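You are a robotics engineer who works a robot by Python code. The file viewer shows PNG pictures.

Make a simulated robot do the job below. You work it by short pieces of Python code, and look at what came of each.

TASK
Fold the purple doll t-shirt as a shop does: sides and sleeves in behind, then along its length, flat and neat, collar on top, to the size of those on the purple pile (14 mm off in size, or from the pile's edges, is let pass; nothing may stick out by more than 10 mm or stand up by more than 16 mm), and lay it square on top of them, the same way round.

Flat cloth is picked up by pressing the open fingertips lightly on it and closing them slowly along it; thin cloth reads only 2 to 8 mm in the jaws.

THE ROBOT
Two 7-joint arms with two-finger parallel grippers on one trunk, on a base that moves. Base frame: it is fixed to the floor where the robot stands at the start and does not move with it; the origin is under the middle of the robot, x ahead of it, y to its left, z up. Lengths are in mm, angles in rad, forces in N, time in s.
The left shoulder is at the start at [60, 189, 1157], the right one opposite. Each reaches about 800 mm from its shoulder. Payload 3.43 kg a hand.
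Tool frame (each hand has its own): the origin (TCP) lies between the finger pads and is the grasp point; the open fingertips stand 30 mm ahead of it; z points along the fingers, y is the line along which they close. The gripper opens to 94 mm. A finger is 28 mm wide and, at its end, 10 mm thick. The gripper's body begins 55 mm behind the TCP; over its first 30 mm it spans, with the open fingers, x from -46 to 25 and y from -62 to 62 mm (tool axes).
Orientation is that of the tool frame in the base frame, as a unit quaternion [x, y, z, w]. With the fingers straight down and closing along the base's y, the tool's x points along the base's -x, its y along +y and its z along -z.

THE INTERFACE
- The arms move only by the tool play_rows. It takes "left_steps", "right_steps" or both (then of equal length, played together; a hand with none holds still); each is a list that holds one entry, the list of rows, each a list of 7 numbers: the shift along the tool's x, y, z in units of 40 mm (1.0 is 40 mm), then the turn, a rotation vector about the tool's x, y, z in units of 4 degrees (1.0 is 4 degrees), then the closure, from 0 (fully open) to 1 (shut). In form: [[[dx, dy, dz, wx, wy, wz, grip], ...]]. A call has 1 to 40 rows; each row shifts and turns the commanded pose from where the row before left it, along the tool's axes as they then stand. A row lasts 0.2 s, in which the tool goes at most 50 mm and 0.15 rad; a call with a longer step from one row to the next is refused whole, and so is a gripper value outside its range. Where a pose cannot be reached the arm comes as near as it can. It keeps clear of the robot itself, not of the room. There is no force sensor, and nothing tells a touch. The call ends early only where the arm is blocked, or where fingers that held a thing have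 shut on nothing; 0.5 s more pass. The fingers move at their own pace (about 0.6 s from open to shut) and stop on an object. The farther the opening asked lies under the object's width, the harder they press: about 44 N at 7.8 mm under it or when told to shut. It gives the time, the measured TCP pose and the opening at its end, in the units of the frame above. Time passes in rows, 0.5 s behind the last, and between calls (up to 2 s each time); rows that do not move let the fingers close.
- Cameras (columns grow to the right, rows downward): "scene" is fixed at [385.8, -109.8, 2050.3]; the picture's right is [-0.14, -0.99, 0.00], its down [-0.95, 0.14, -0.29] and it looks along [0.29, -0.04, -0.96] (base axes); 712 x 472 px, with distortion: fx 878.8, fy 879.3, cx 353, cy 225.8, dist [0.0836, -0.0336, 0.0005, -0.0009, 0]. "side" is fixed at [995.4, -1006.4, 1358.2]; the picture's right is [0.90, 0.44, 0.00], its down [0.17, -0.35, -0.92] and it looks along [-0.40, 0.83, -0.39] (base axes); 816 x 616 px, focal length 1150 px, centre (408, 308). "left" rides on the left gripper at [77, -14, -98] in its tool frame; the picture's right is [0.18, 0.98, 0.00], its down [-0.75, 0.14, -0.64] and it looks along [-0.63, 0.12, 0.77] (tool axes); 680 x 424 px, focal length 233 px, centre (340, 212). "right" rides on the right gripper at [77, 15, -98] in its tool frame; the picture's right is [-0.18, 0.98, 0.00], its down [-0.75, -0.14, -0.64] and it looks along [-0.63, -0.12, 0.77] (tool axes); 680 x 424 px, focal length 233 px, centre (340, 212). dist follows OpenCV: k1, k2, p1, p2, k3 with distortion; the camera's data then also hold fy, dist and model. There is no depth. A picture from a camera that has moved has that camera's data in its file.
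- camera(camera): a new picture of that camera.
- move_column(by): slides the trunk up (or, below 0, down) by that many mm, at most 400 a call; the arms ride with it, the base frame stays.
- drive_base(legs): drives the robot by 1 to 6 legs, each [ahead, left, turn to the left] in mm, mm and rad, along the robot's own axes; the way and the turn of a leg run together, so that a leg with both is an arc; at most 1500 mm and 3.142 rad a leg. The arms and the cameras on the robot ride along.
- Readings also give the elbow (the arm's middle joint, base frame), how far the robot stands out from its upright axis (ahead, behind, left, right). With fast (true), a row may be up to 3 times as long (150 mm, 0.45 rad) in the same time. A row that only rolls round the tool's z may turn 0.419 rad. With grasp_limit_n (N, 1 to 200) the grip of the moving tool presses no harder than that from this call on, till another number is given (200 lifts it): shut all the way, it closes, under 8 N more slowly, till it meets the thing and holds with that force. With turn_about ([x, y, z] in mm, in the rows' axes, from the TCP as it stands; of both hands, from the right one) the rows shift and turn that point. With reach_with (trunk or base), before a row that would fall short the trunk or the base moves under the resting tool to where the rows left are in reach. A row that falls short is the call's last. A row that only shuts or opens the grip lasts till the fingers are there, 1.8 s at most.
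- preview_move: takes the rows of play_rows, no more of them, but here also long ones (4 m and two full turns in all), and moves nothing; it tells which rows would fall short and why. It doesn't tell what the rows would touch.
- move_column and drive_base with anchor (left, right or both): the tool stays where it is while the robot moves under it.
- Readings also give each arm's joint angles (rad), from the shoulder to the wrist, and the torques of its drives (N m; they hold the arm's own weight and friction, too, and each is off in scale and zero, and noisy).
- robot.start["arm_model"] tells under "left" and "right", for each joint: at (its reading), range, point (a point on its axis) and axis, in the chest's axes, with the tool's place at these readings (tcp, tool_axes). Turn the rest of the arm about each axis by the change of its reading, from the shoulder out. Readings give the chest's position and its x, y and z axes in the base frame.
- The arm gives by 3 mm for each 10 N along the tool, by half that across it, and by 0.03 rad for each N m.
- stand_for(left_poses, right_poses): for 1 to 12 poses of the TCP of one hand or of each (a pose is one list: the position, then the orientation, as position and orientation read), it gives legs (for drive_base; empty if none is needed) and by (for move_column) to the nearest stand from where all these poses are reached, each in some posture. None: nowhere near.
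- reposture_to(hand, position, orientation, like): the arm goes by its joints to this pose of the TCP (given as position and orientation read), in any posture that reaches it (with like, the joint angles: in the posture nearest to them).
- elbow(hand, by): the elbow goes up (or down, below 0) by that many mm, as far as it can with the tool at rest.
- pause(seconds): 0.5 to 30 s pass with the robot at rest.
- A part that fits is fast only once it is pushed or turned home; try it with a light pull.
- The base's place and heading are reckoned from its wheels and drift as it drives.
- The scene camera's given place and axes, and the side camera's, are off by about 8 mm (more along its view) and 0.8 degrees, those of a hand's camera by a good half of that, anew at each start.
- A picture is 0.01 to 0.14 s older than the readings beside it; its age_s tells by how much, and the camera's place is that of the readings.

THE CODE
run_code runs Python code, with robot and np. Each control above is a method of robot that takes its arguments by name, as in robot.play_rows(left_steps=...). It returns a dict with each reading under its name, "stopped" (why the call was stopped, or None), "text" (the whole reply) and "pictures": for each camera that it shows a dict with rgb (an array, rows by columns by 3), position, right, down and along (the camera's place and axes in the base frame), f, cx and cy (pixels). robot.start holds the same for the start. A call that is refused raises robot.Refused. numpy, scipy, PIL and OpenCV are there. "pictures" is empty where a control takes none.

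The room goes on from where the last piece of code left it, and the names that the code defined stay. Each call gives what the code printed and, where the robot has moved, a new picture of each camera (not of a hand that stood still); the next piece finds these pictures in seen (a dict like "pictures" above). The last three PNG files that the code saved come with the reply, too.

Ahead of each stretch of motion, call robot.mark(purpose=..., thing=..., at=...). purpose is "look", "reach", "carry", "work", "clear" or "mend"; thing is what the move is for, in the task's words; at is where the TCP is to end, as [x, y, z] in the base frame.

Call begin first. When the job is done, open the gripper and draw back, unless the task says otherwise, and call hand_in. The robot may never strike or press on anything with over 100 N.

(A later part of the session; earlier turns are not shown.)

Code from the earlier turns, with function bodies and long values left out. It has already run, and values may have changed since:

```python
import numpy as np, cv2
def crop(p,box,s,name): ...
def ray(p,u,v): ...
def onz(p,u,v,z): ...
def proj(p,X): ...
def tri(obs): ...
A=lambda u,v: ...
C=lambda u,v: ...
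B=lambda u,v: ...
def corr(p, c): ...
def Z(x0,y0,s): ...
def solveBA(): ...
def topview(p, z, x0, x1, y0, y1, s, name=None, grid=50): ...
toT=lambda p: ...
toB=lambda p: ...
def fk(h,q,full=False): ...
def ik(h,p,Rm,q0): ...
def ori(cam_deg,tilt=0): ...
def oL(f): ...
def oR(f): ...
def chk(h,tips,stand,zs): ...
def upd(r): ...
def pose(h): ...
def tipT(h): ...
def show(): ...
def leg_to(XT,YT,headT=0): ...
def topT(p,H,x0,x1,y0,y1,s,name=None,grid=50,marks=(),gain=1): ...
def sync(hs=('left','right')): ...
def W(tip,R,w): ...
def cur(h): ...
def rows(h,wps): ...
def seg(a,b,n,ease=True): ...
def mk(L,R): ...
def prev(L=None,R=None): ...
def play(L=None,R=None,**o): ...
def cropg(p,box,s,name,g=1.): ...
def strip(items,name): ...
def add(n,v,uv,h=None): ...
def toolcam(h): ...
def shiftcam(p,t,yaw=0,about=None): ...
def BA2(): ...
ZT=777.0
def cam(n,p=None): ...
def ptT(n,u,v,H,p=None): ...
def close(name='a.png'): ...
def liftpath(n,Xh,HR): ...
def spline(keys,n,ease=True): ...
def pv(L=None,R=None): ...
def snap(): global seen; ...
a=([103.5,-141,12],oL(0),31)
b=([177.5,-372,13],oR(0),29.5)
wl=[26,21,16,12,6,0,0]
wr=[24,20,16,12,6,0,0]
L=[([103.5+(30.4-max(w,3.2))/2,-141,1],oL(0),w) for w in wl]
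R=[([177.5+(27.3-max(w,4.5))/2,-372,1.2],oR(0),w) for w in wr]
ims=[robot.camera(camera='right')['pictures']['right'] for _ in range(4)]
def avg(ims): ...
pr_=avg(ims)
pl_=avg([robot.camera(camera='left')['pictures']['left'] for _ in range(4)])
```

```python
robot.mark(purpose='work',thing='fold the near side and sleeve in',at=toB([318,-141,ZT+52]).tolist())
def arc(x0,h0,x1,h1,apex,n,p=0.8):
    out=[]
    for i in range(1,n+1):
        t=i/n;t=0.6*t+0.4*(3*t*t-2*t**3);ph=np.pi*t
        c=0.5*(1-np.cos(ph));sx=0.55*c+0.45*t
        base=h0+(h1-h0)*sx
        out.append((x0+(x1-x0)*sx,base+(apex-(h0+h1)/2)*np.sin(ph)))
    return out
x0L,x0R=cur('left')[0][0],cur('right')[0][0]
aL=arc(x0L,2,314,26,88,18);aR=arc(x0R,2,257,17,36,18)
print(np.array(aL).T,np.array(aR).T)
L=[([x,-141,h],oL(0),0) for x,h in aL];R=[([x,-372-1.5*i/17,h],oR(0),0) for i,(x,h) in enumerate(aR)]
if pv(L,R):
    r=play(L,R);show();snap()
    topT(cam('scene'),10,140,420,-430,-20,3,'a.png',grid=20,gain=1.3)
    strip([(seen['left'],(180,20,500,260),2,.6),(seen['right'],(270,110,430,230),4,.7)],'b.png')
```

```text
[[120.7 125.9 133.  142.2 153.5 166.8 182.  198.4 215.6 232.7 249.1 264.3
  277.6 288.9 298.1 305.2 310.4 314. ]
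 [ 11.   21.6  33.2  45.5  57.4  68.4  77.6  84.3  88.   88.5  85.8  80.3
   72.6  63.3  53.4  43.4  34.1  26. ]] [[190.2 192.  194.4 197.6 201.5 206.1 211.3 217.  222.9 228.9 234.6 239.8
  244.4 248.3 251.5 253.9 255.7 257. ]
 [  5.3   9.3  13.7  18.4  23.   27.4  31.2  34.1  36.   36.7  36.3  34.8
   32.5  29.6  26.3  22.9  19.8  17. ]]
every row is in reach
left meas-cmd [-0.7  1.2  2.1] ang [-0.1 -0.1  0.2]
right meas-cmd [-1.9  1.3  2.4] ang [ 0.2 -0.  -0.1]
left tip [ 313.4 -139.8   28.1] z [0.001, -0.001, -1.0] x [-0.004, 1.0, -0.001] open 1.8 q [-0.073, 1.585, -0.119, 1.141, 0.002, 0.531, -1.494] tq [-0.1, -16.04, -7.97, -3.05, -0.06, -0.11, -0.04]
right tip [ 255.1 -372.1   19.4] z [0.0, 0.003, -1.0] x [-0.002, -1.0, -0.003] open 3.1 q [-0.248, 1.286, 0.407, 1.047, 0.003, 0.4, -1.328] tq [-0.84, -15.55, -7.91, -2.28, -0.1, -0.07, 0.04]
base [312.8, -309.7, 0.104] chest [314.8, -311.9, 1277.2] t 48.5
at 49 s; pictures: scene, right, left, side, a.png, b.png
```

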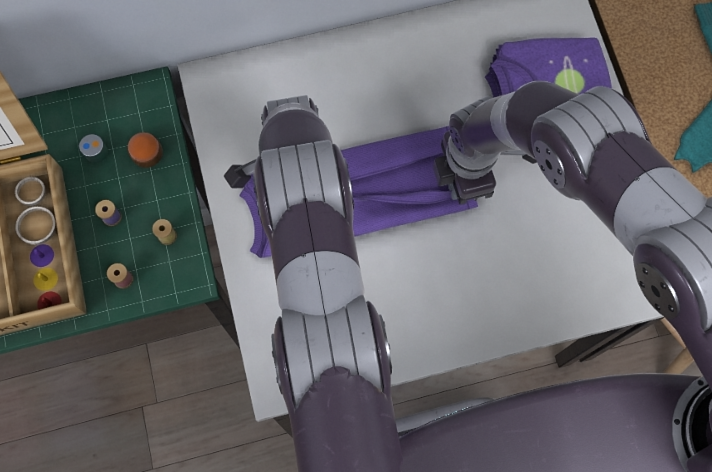

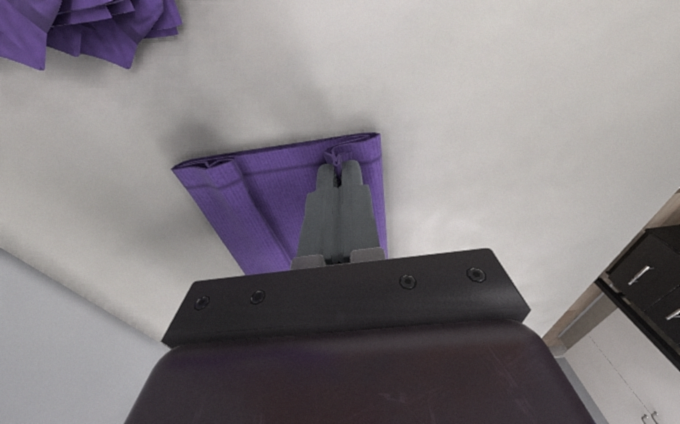

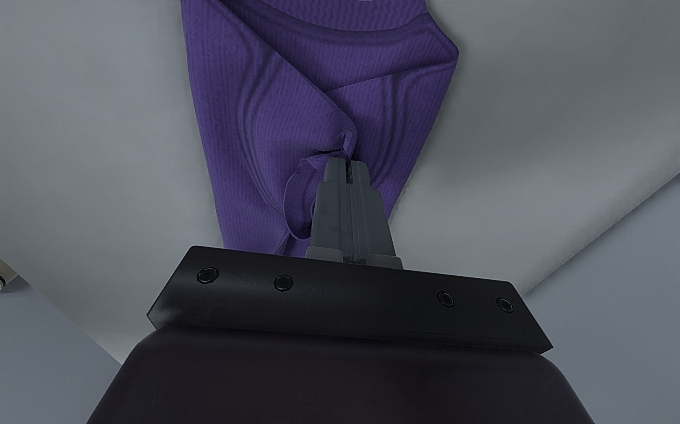

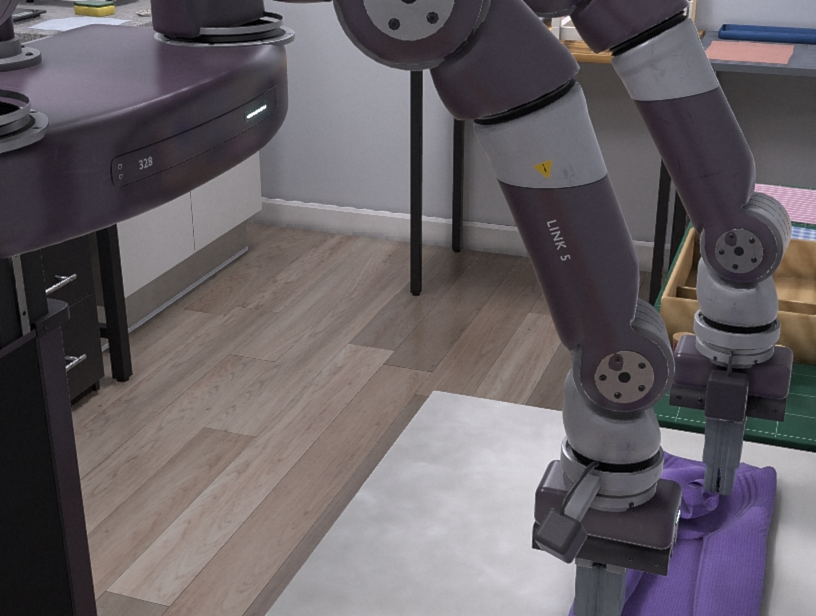

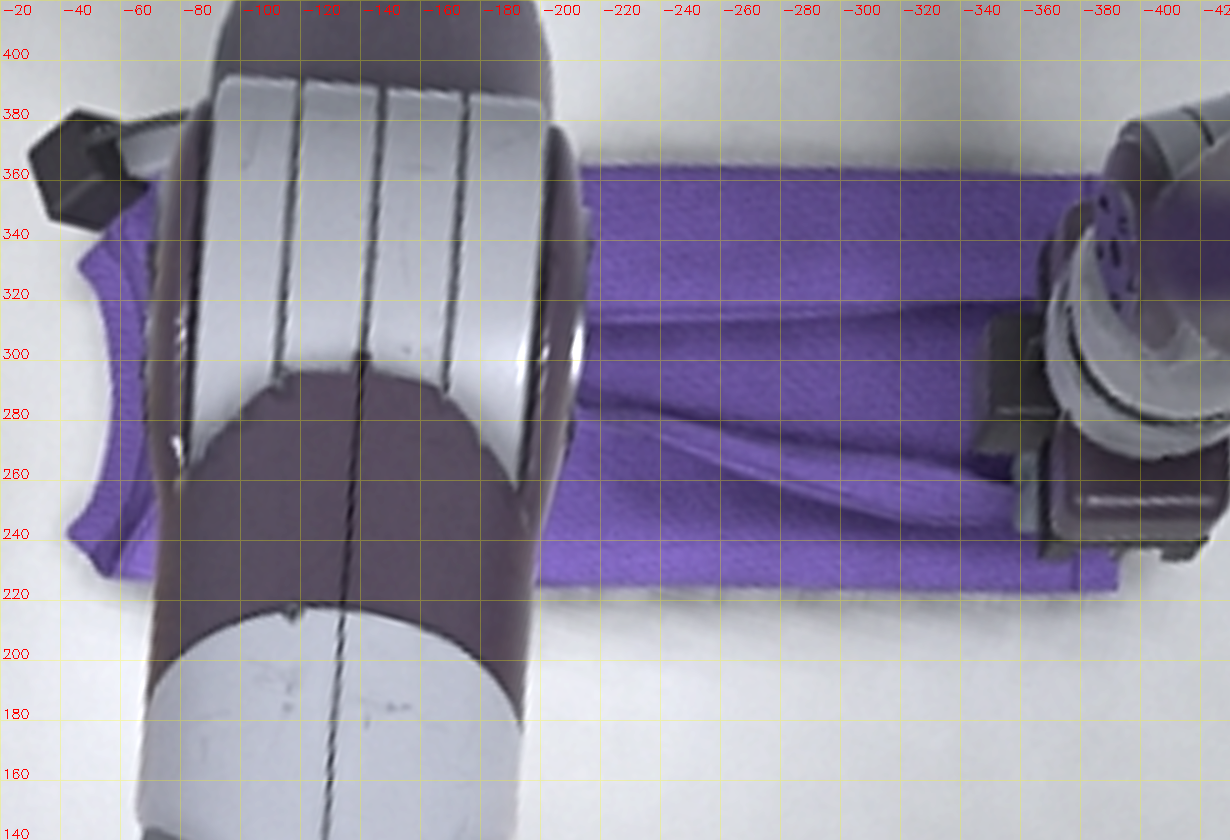

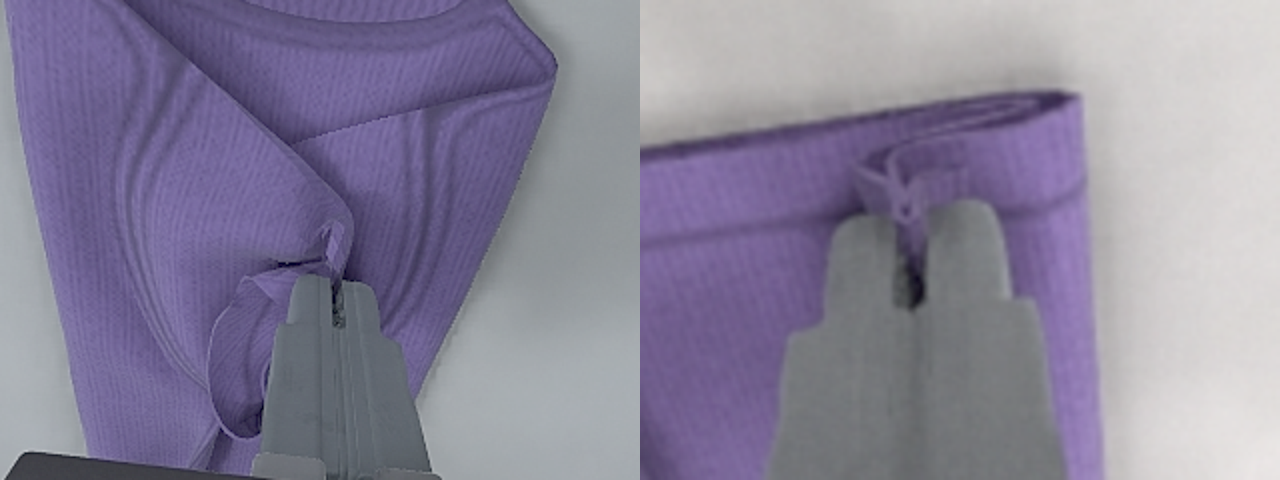

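```python
L=[([311,-141,23],oL(0),0),([308,-141,21],oL(0),0),([306.5,-141,20],oL(0),0)]
R=[([254,-373.5,15],oR(0),0),([251,-373.5,13.5],oR(0),0),([249,-373.5,13],oR(0),0)]
for i,w in enumerate([14,28,42,56,68]):
    L.append(([306.5+.5*i,-141,20.5+.8*i],oL(0),w));R.append(([249+.5*i,-373.5,13.5+.8*i],oR(0),w))
r=play(L,R);show();snap()
topT(cam('scene'),10,140,420,-430,-20,3,'a.png',grid=20,gain=1.3)
cropg(seen['left'],(180,20,500,260),4,'b.png',.6);cropg(seen['right'],(160,110,460,260),4,'c.png',.7)
```

```text
left meas-cmd [-1.   1.9  2.1] ang [-0.2  0.1  0. ]
right meas-cmd [-1.4  1.4  1.7] ang [ 0.   0.3 -0.1]
left tip [ 307.4 -139.3   25.8] z [-0.002, -0.004, -1.0] x [-0.001, 1.0, -0.004] open 67.5 q [-0.072, 1.576, -0.106, 1.162, 0.005, 0.51, -1.497] tq [0.4, -15.7, -7.9, -2.79, 0.07, 0.02, -0.06]
right tip [ 249.5 -372.1   18.4] z [-0.006, 0.0, -1.0] x [-0.002, -1.0, -0.0] open 67.9 q [-0.251, 1.276, 0.417, 1.061, 0.003, 0.387, -1.325] tq [-0.93, -14.81, -8.15, -2.54, -0.05, -0.09, 0.01]
base [312.8, -309.7, 0.104] chest [314.6, -312.0, 1277.2] t 55.6
at 56 s; pictures: scene, right, left, side, a.png, b.png, c.png
```

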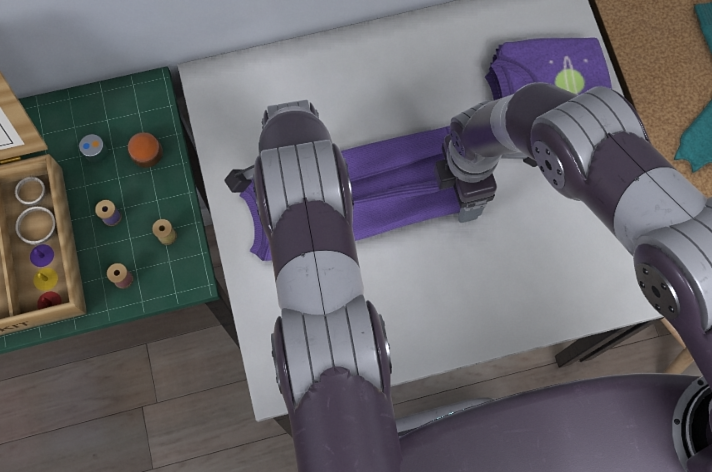

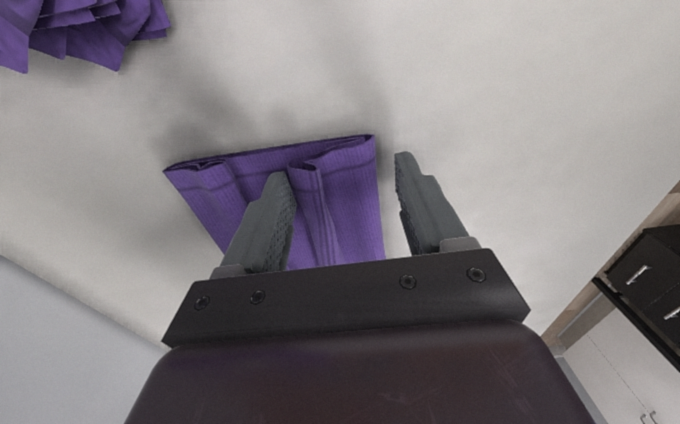

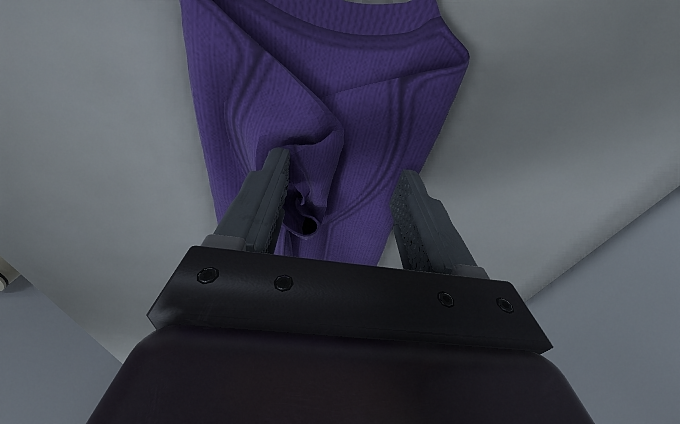

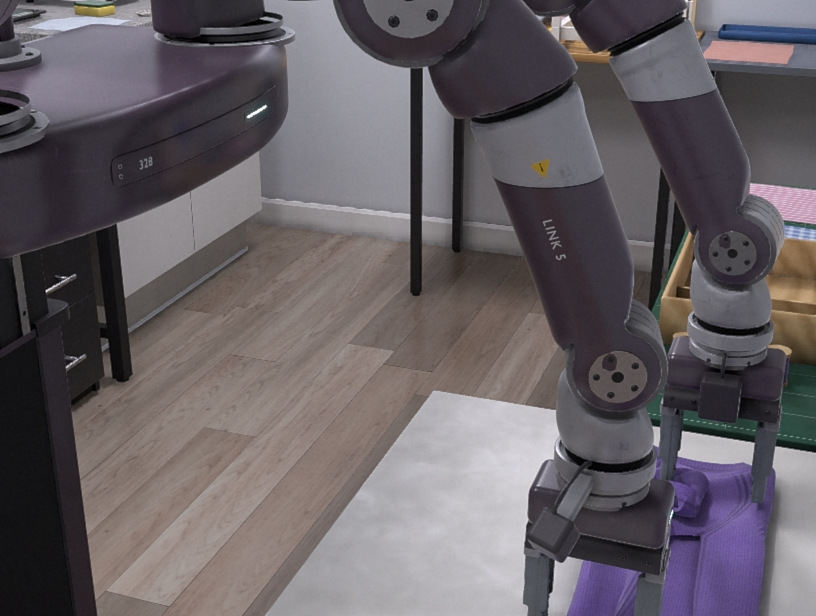

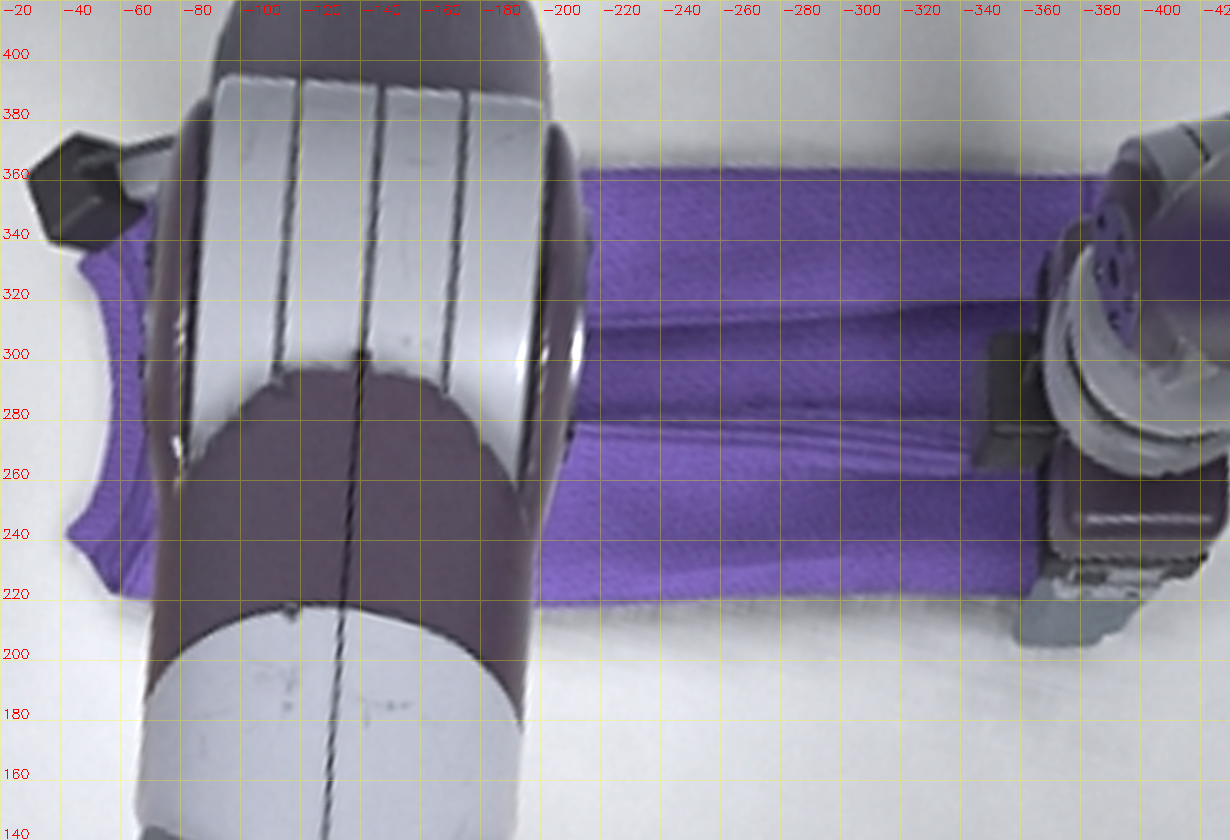

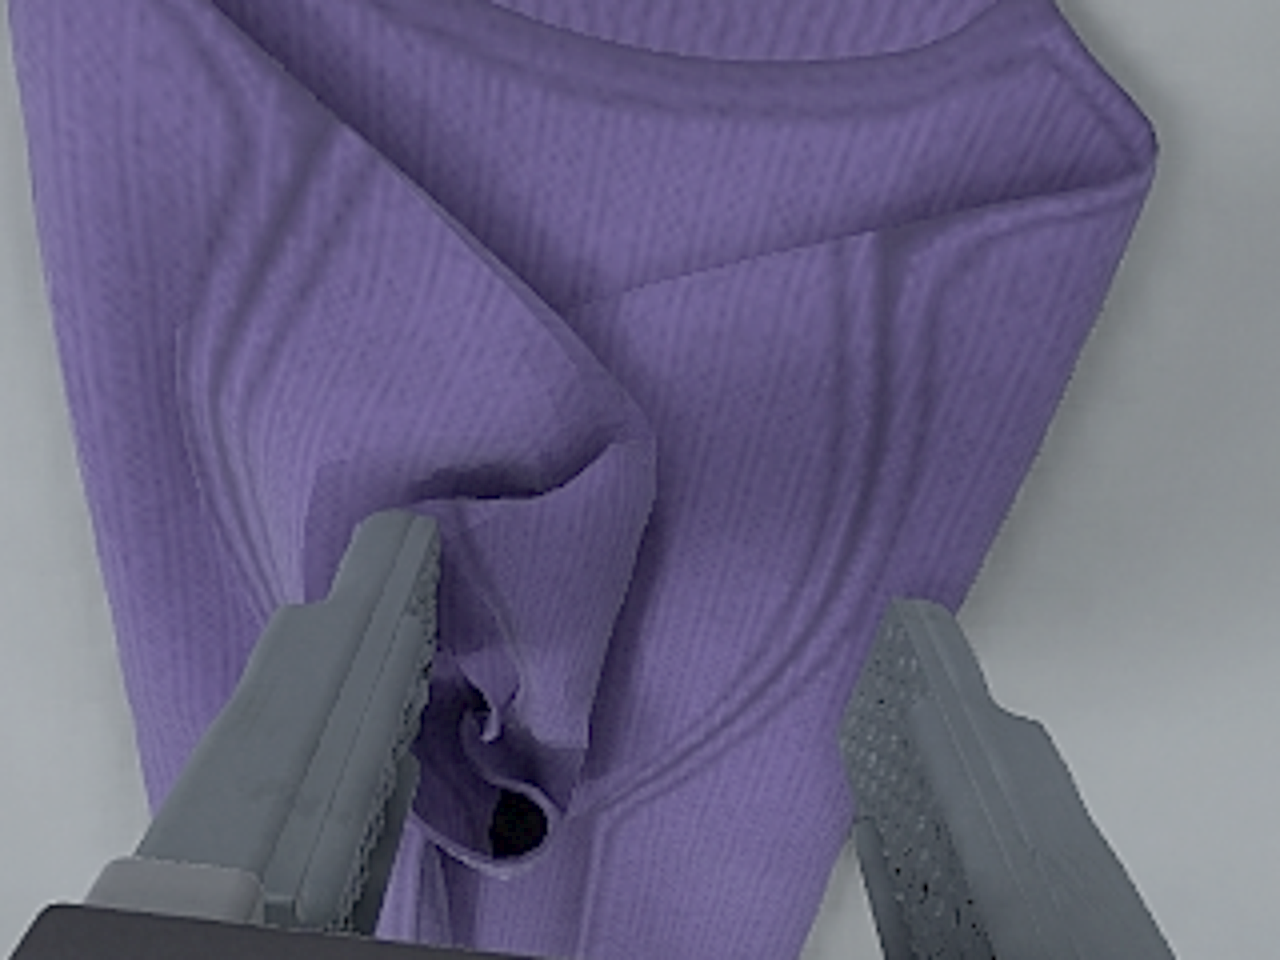

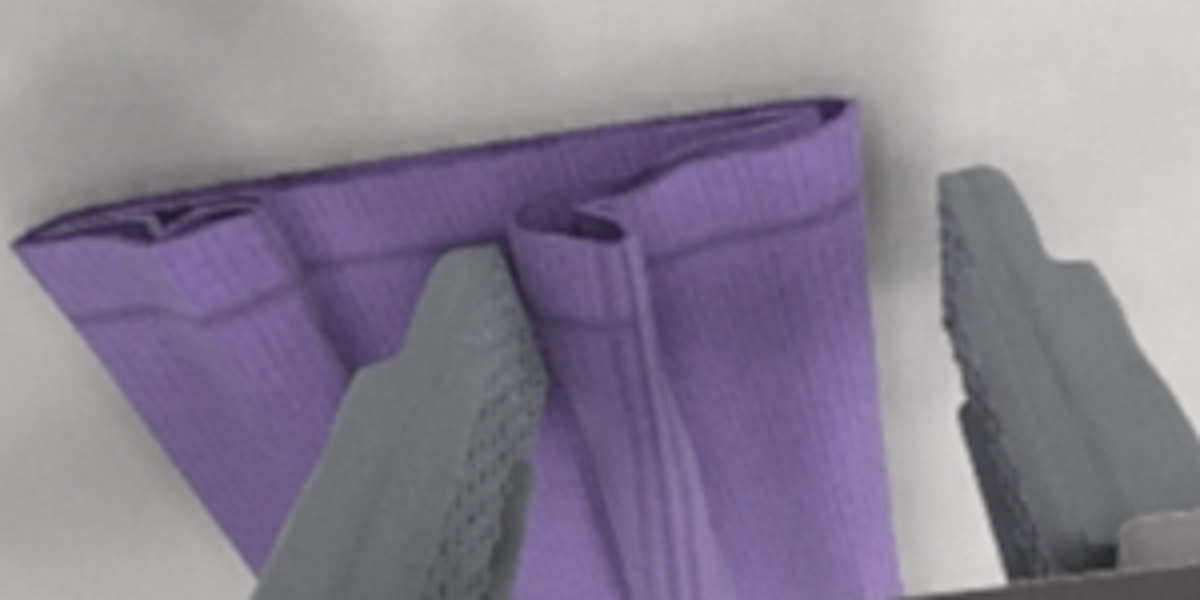

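```python
P5=dict(seen)
cropg(seen['side'],(640,430,800,570),8,'a.png',.75)
cropg(avg([robot.camera(camera='left')['pictures']['left'] for _ in range(3)]),(235,100,375,260),8,'b.png',.5)
cropg(avg([robot.camera(camera='right')['pictures']['right'] for _ in range(3)]),(270,120,390,220),10,'c.png',.7)
```

```text
at 56 s; pictures: a.png, b.png, c.png
```

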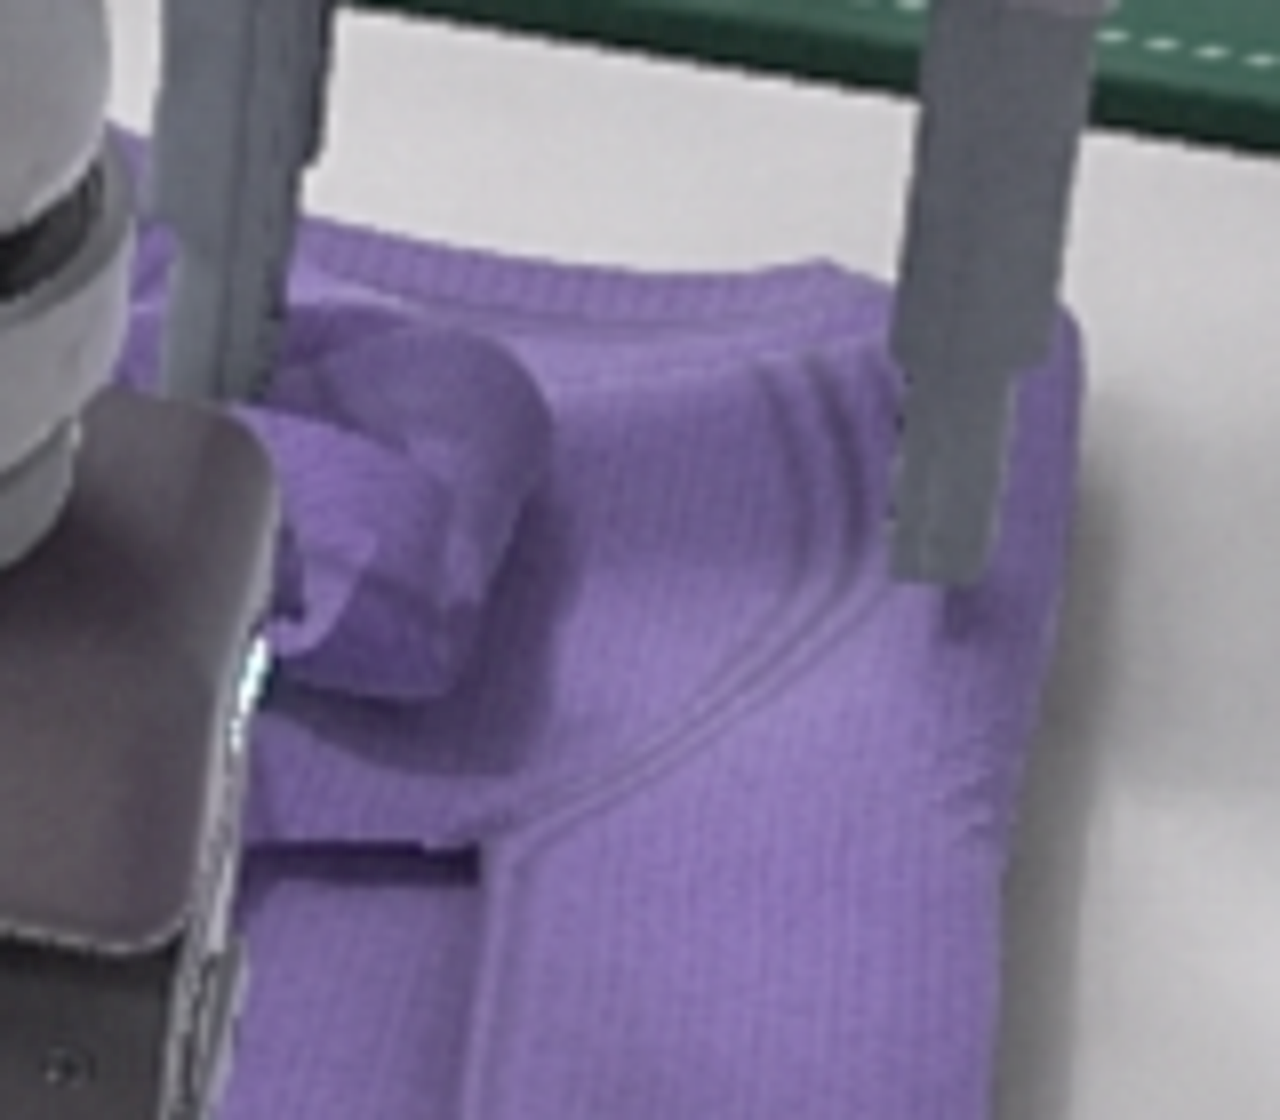

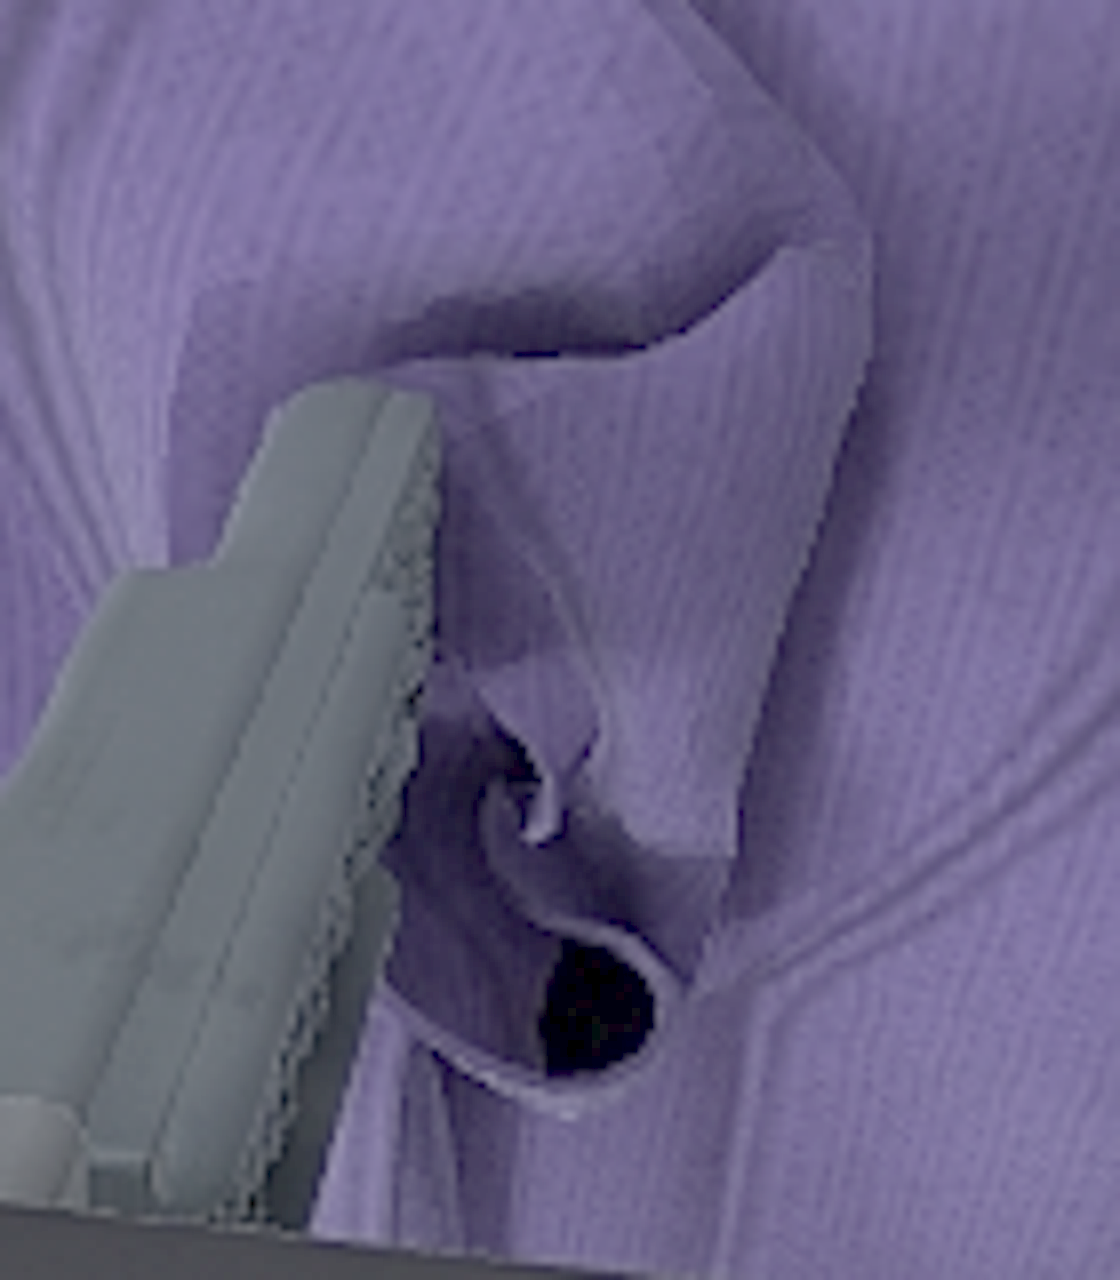

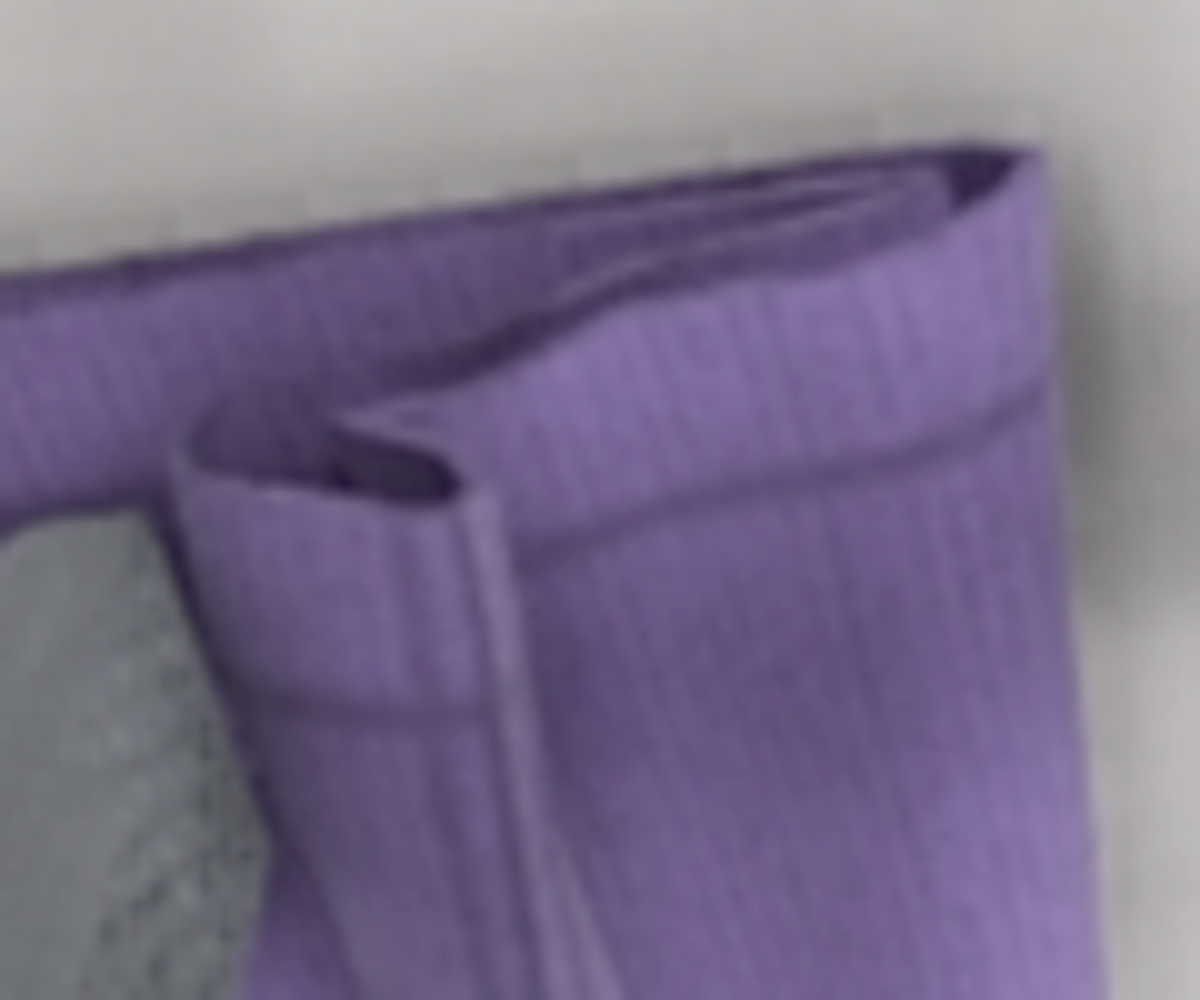

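```python
def nearpad(X,Y,H,f,w,o):
    """pose with the near finger's pad edge at X,Y,H"""
    a=np.radians(f);return ([X+w/2*np.cos(a),Y,H+w/2*np.sin(a)],o(f),w)
robot.mark(purpose='work',thing='smooth the near flap and cuff flat',at=toB([312,-373,ZT+48]).tolist())
KR=spline([(217,16.5,0,68),(228,14,8,64),(245,13,14,58),(265,12,15,54),(287,11,15,52)],10,False)
R=[nearpad(k[0],-374.5,k[1],k[2],k[3],oR) for k in KR]
KL=spline([(274.5,23.7,0,68),(274,33,2,68),(266,38,5,68),(250,36,8,68)],10,False)
L=[nearpad(k[0],-141,k[1],k[2],k[3],oL) for k in KL]
if pv(L,R):
    r=play(L,R);show();snap();P6=dict(seen)
    cropg(seen['side'],(640,430,800,570),7,'a.png',.75)
    cropg(seen['left'],(235,60,435,260),6,'b.png',.5);cropg(seen['right'],(200,110,480,260),4,'c.png',.7)
```

```text
every row is in reach
left meas-cmd [-0.5  1.5  2.1] ang [-0.2 -0.   0.1]
right meas-cmd [-1.4  1.5  2.1] ang [-0.2  0.2 -0.1]
left tip [ 283.1 -139.6   42.8] z [0.14, -0.003, -0.99] x [-0.002, 1.0, -0.004] open 67.5 q [-0.082, 1.372, 0.009, 1.484, -0.068, 0.134, -1.415] tq [0.48, -14.72, -7.0, -1.96, 0.14, -0.19, -0.09]
right tip [ 310.6 -373.1   19.8] z [0.256, -0.003, -0.967] x [-0.001, -1.0, 0.003] open 53.5 q [-0.251, 1.264, 0.508, 0.963, -0.398, 0.168, -0.937] tq [-1.23, -15.62, -8.21, -3.14, -0.16, -0.35, 0.05]
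base [312.8, -309.7, 0.104] chest [314.6, -312.1, 1277.2] t 58.2
at 58 s; pictures: scene, right, left, side, a.png, b.png, c.png
```

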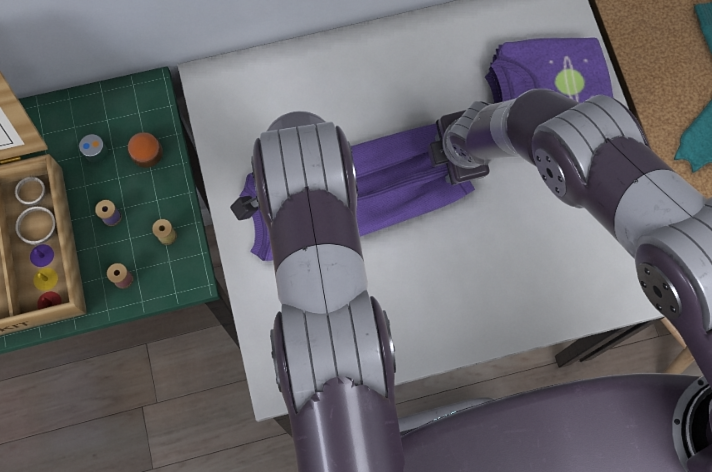

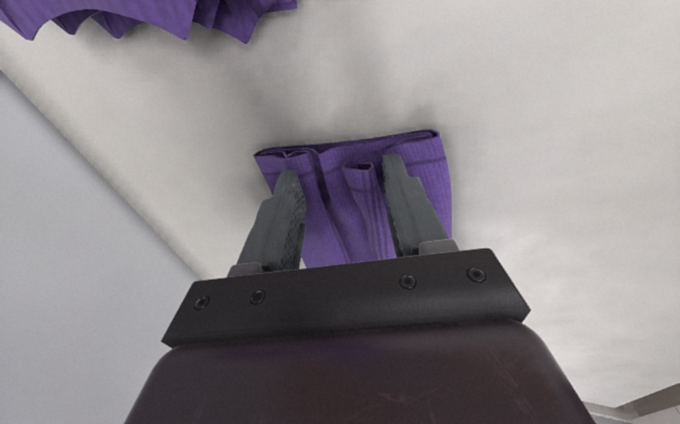

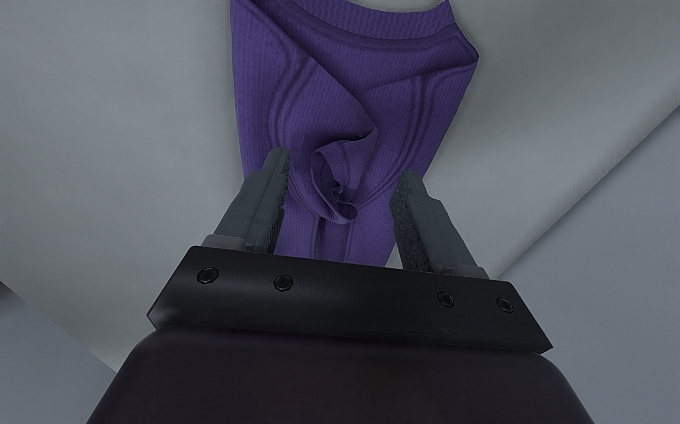

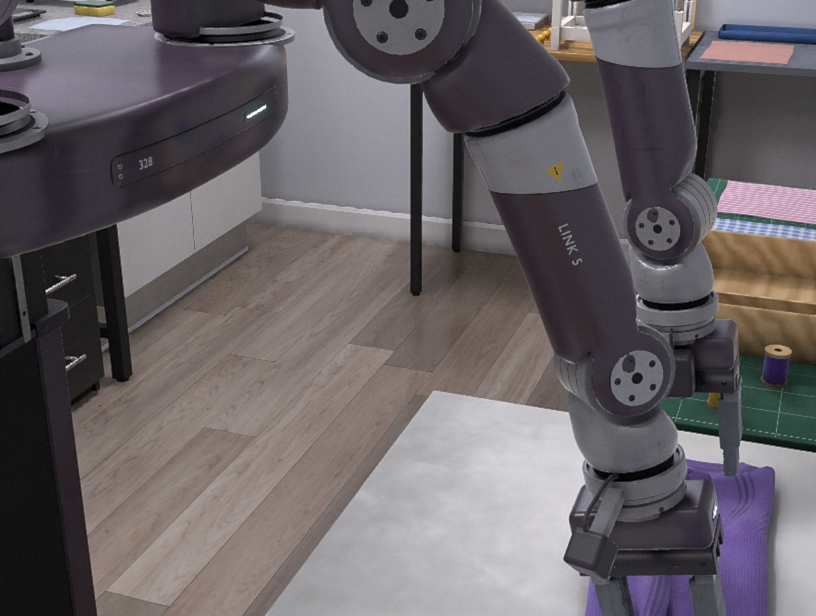

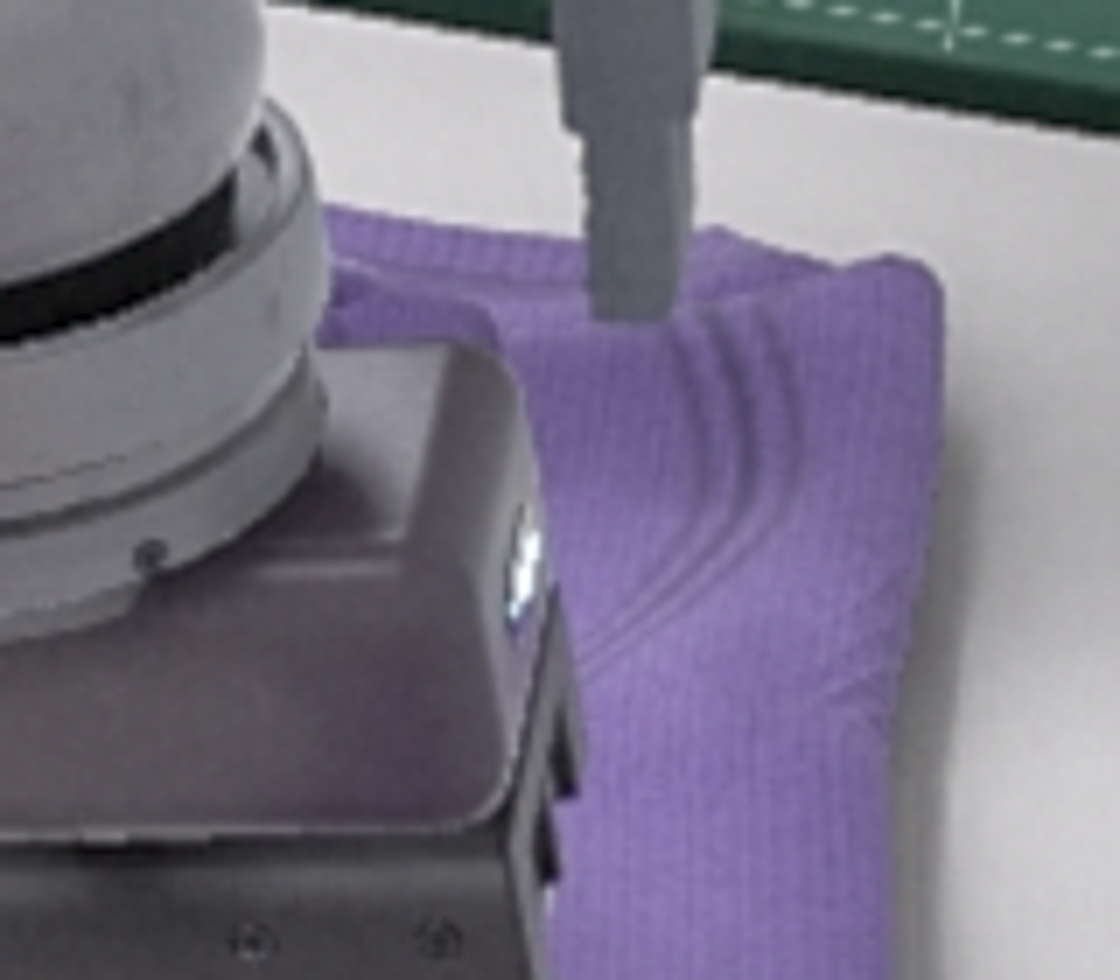

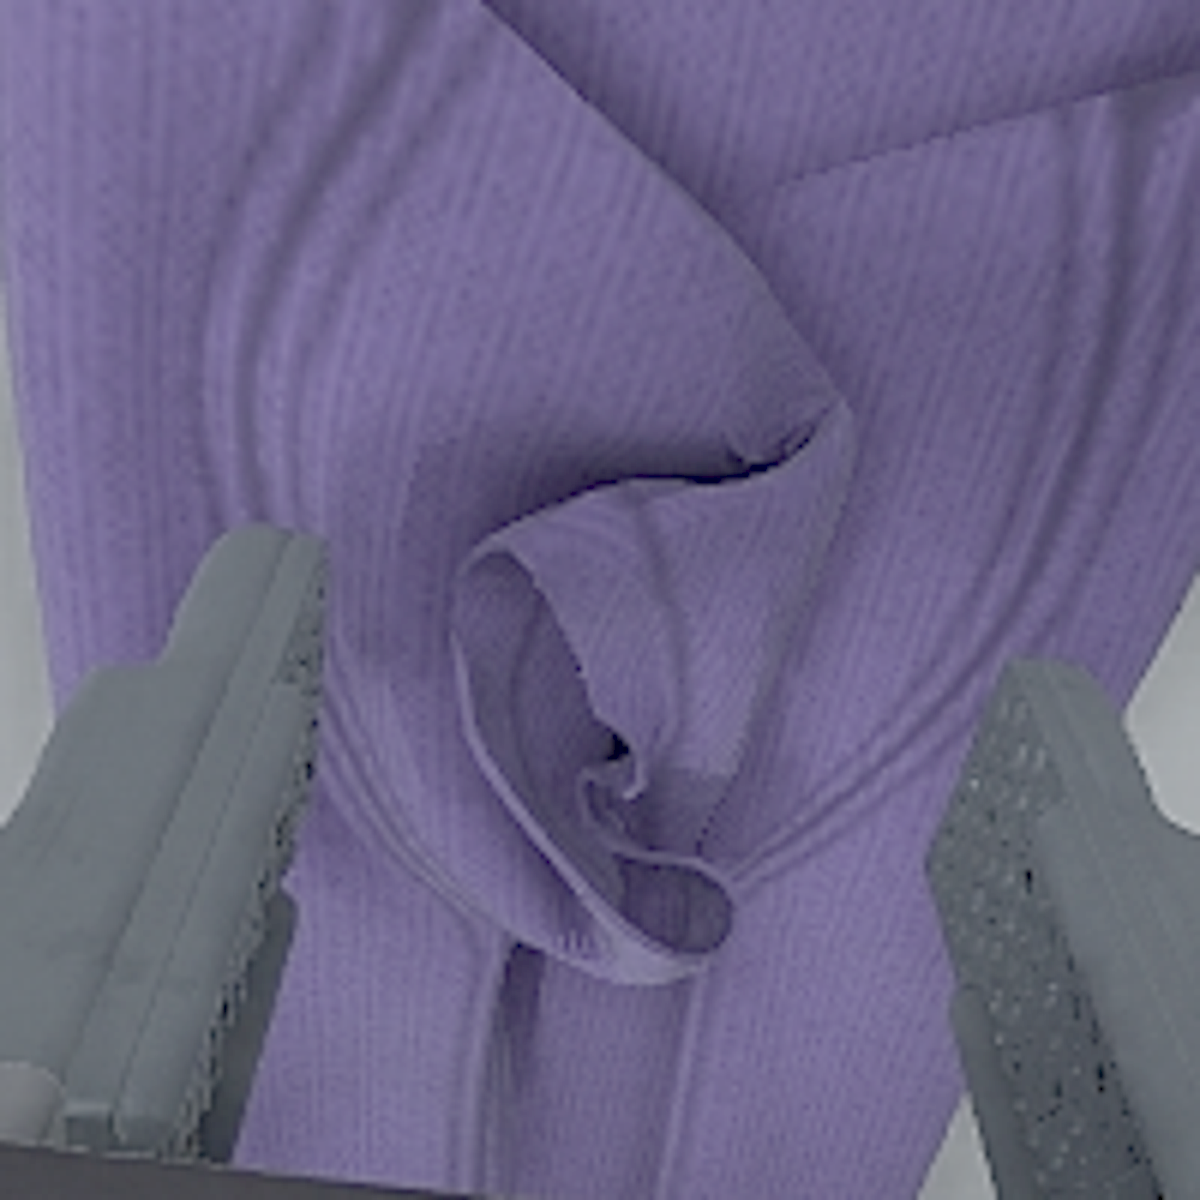

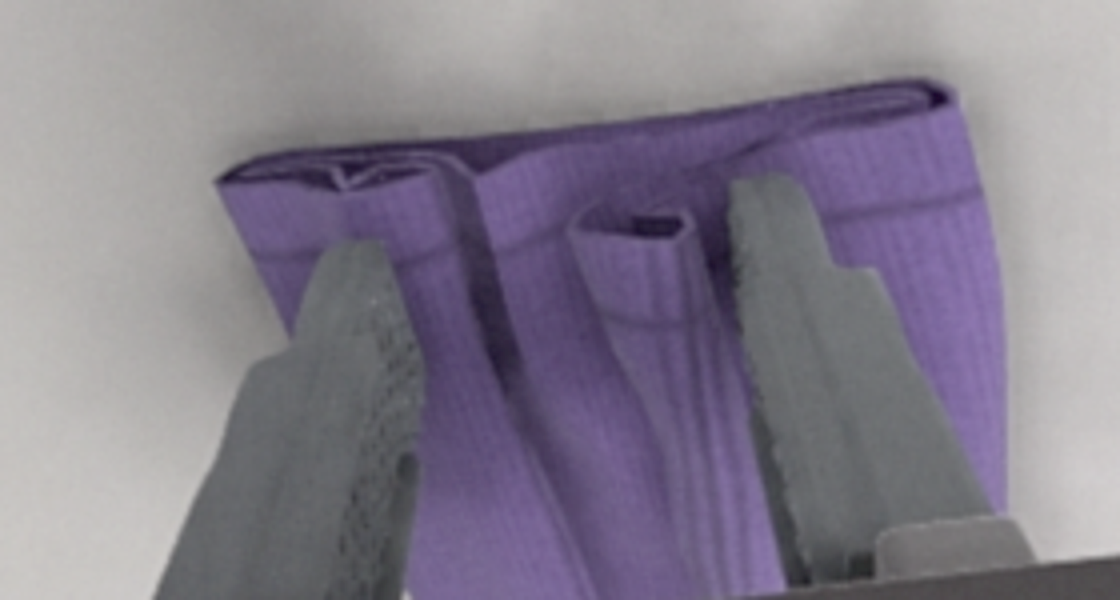

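```python
topT(cam('scene'),10,160,420,-430,-160,4,'a.png',grid=20,gain=1.3)
topT(cam('right'),8,200,400,-420,-280,5,'b.png',grid=20,gain=1.2)
pr_=avg([robot.camera(camera='right')['pictures']['right'] for _ in range(3)])
cropg(pr_,(245,115,455,215),6,'c.png',.7)
```

```text
at 58 s; pictures: a.png, b.png, c.png
```

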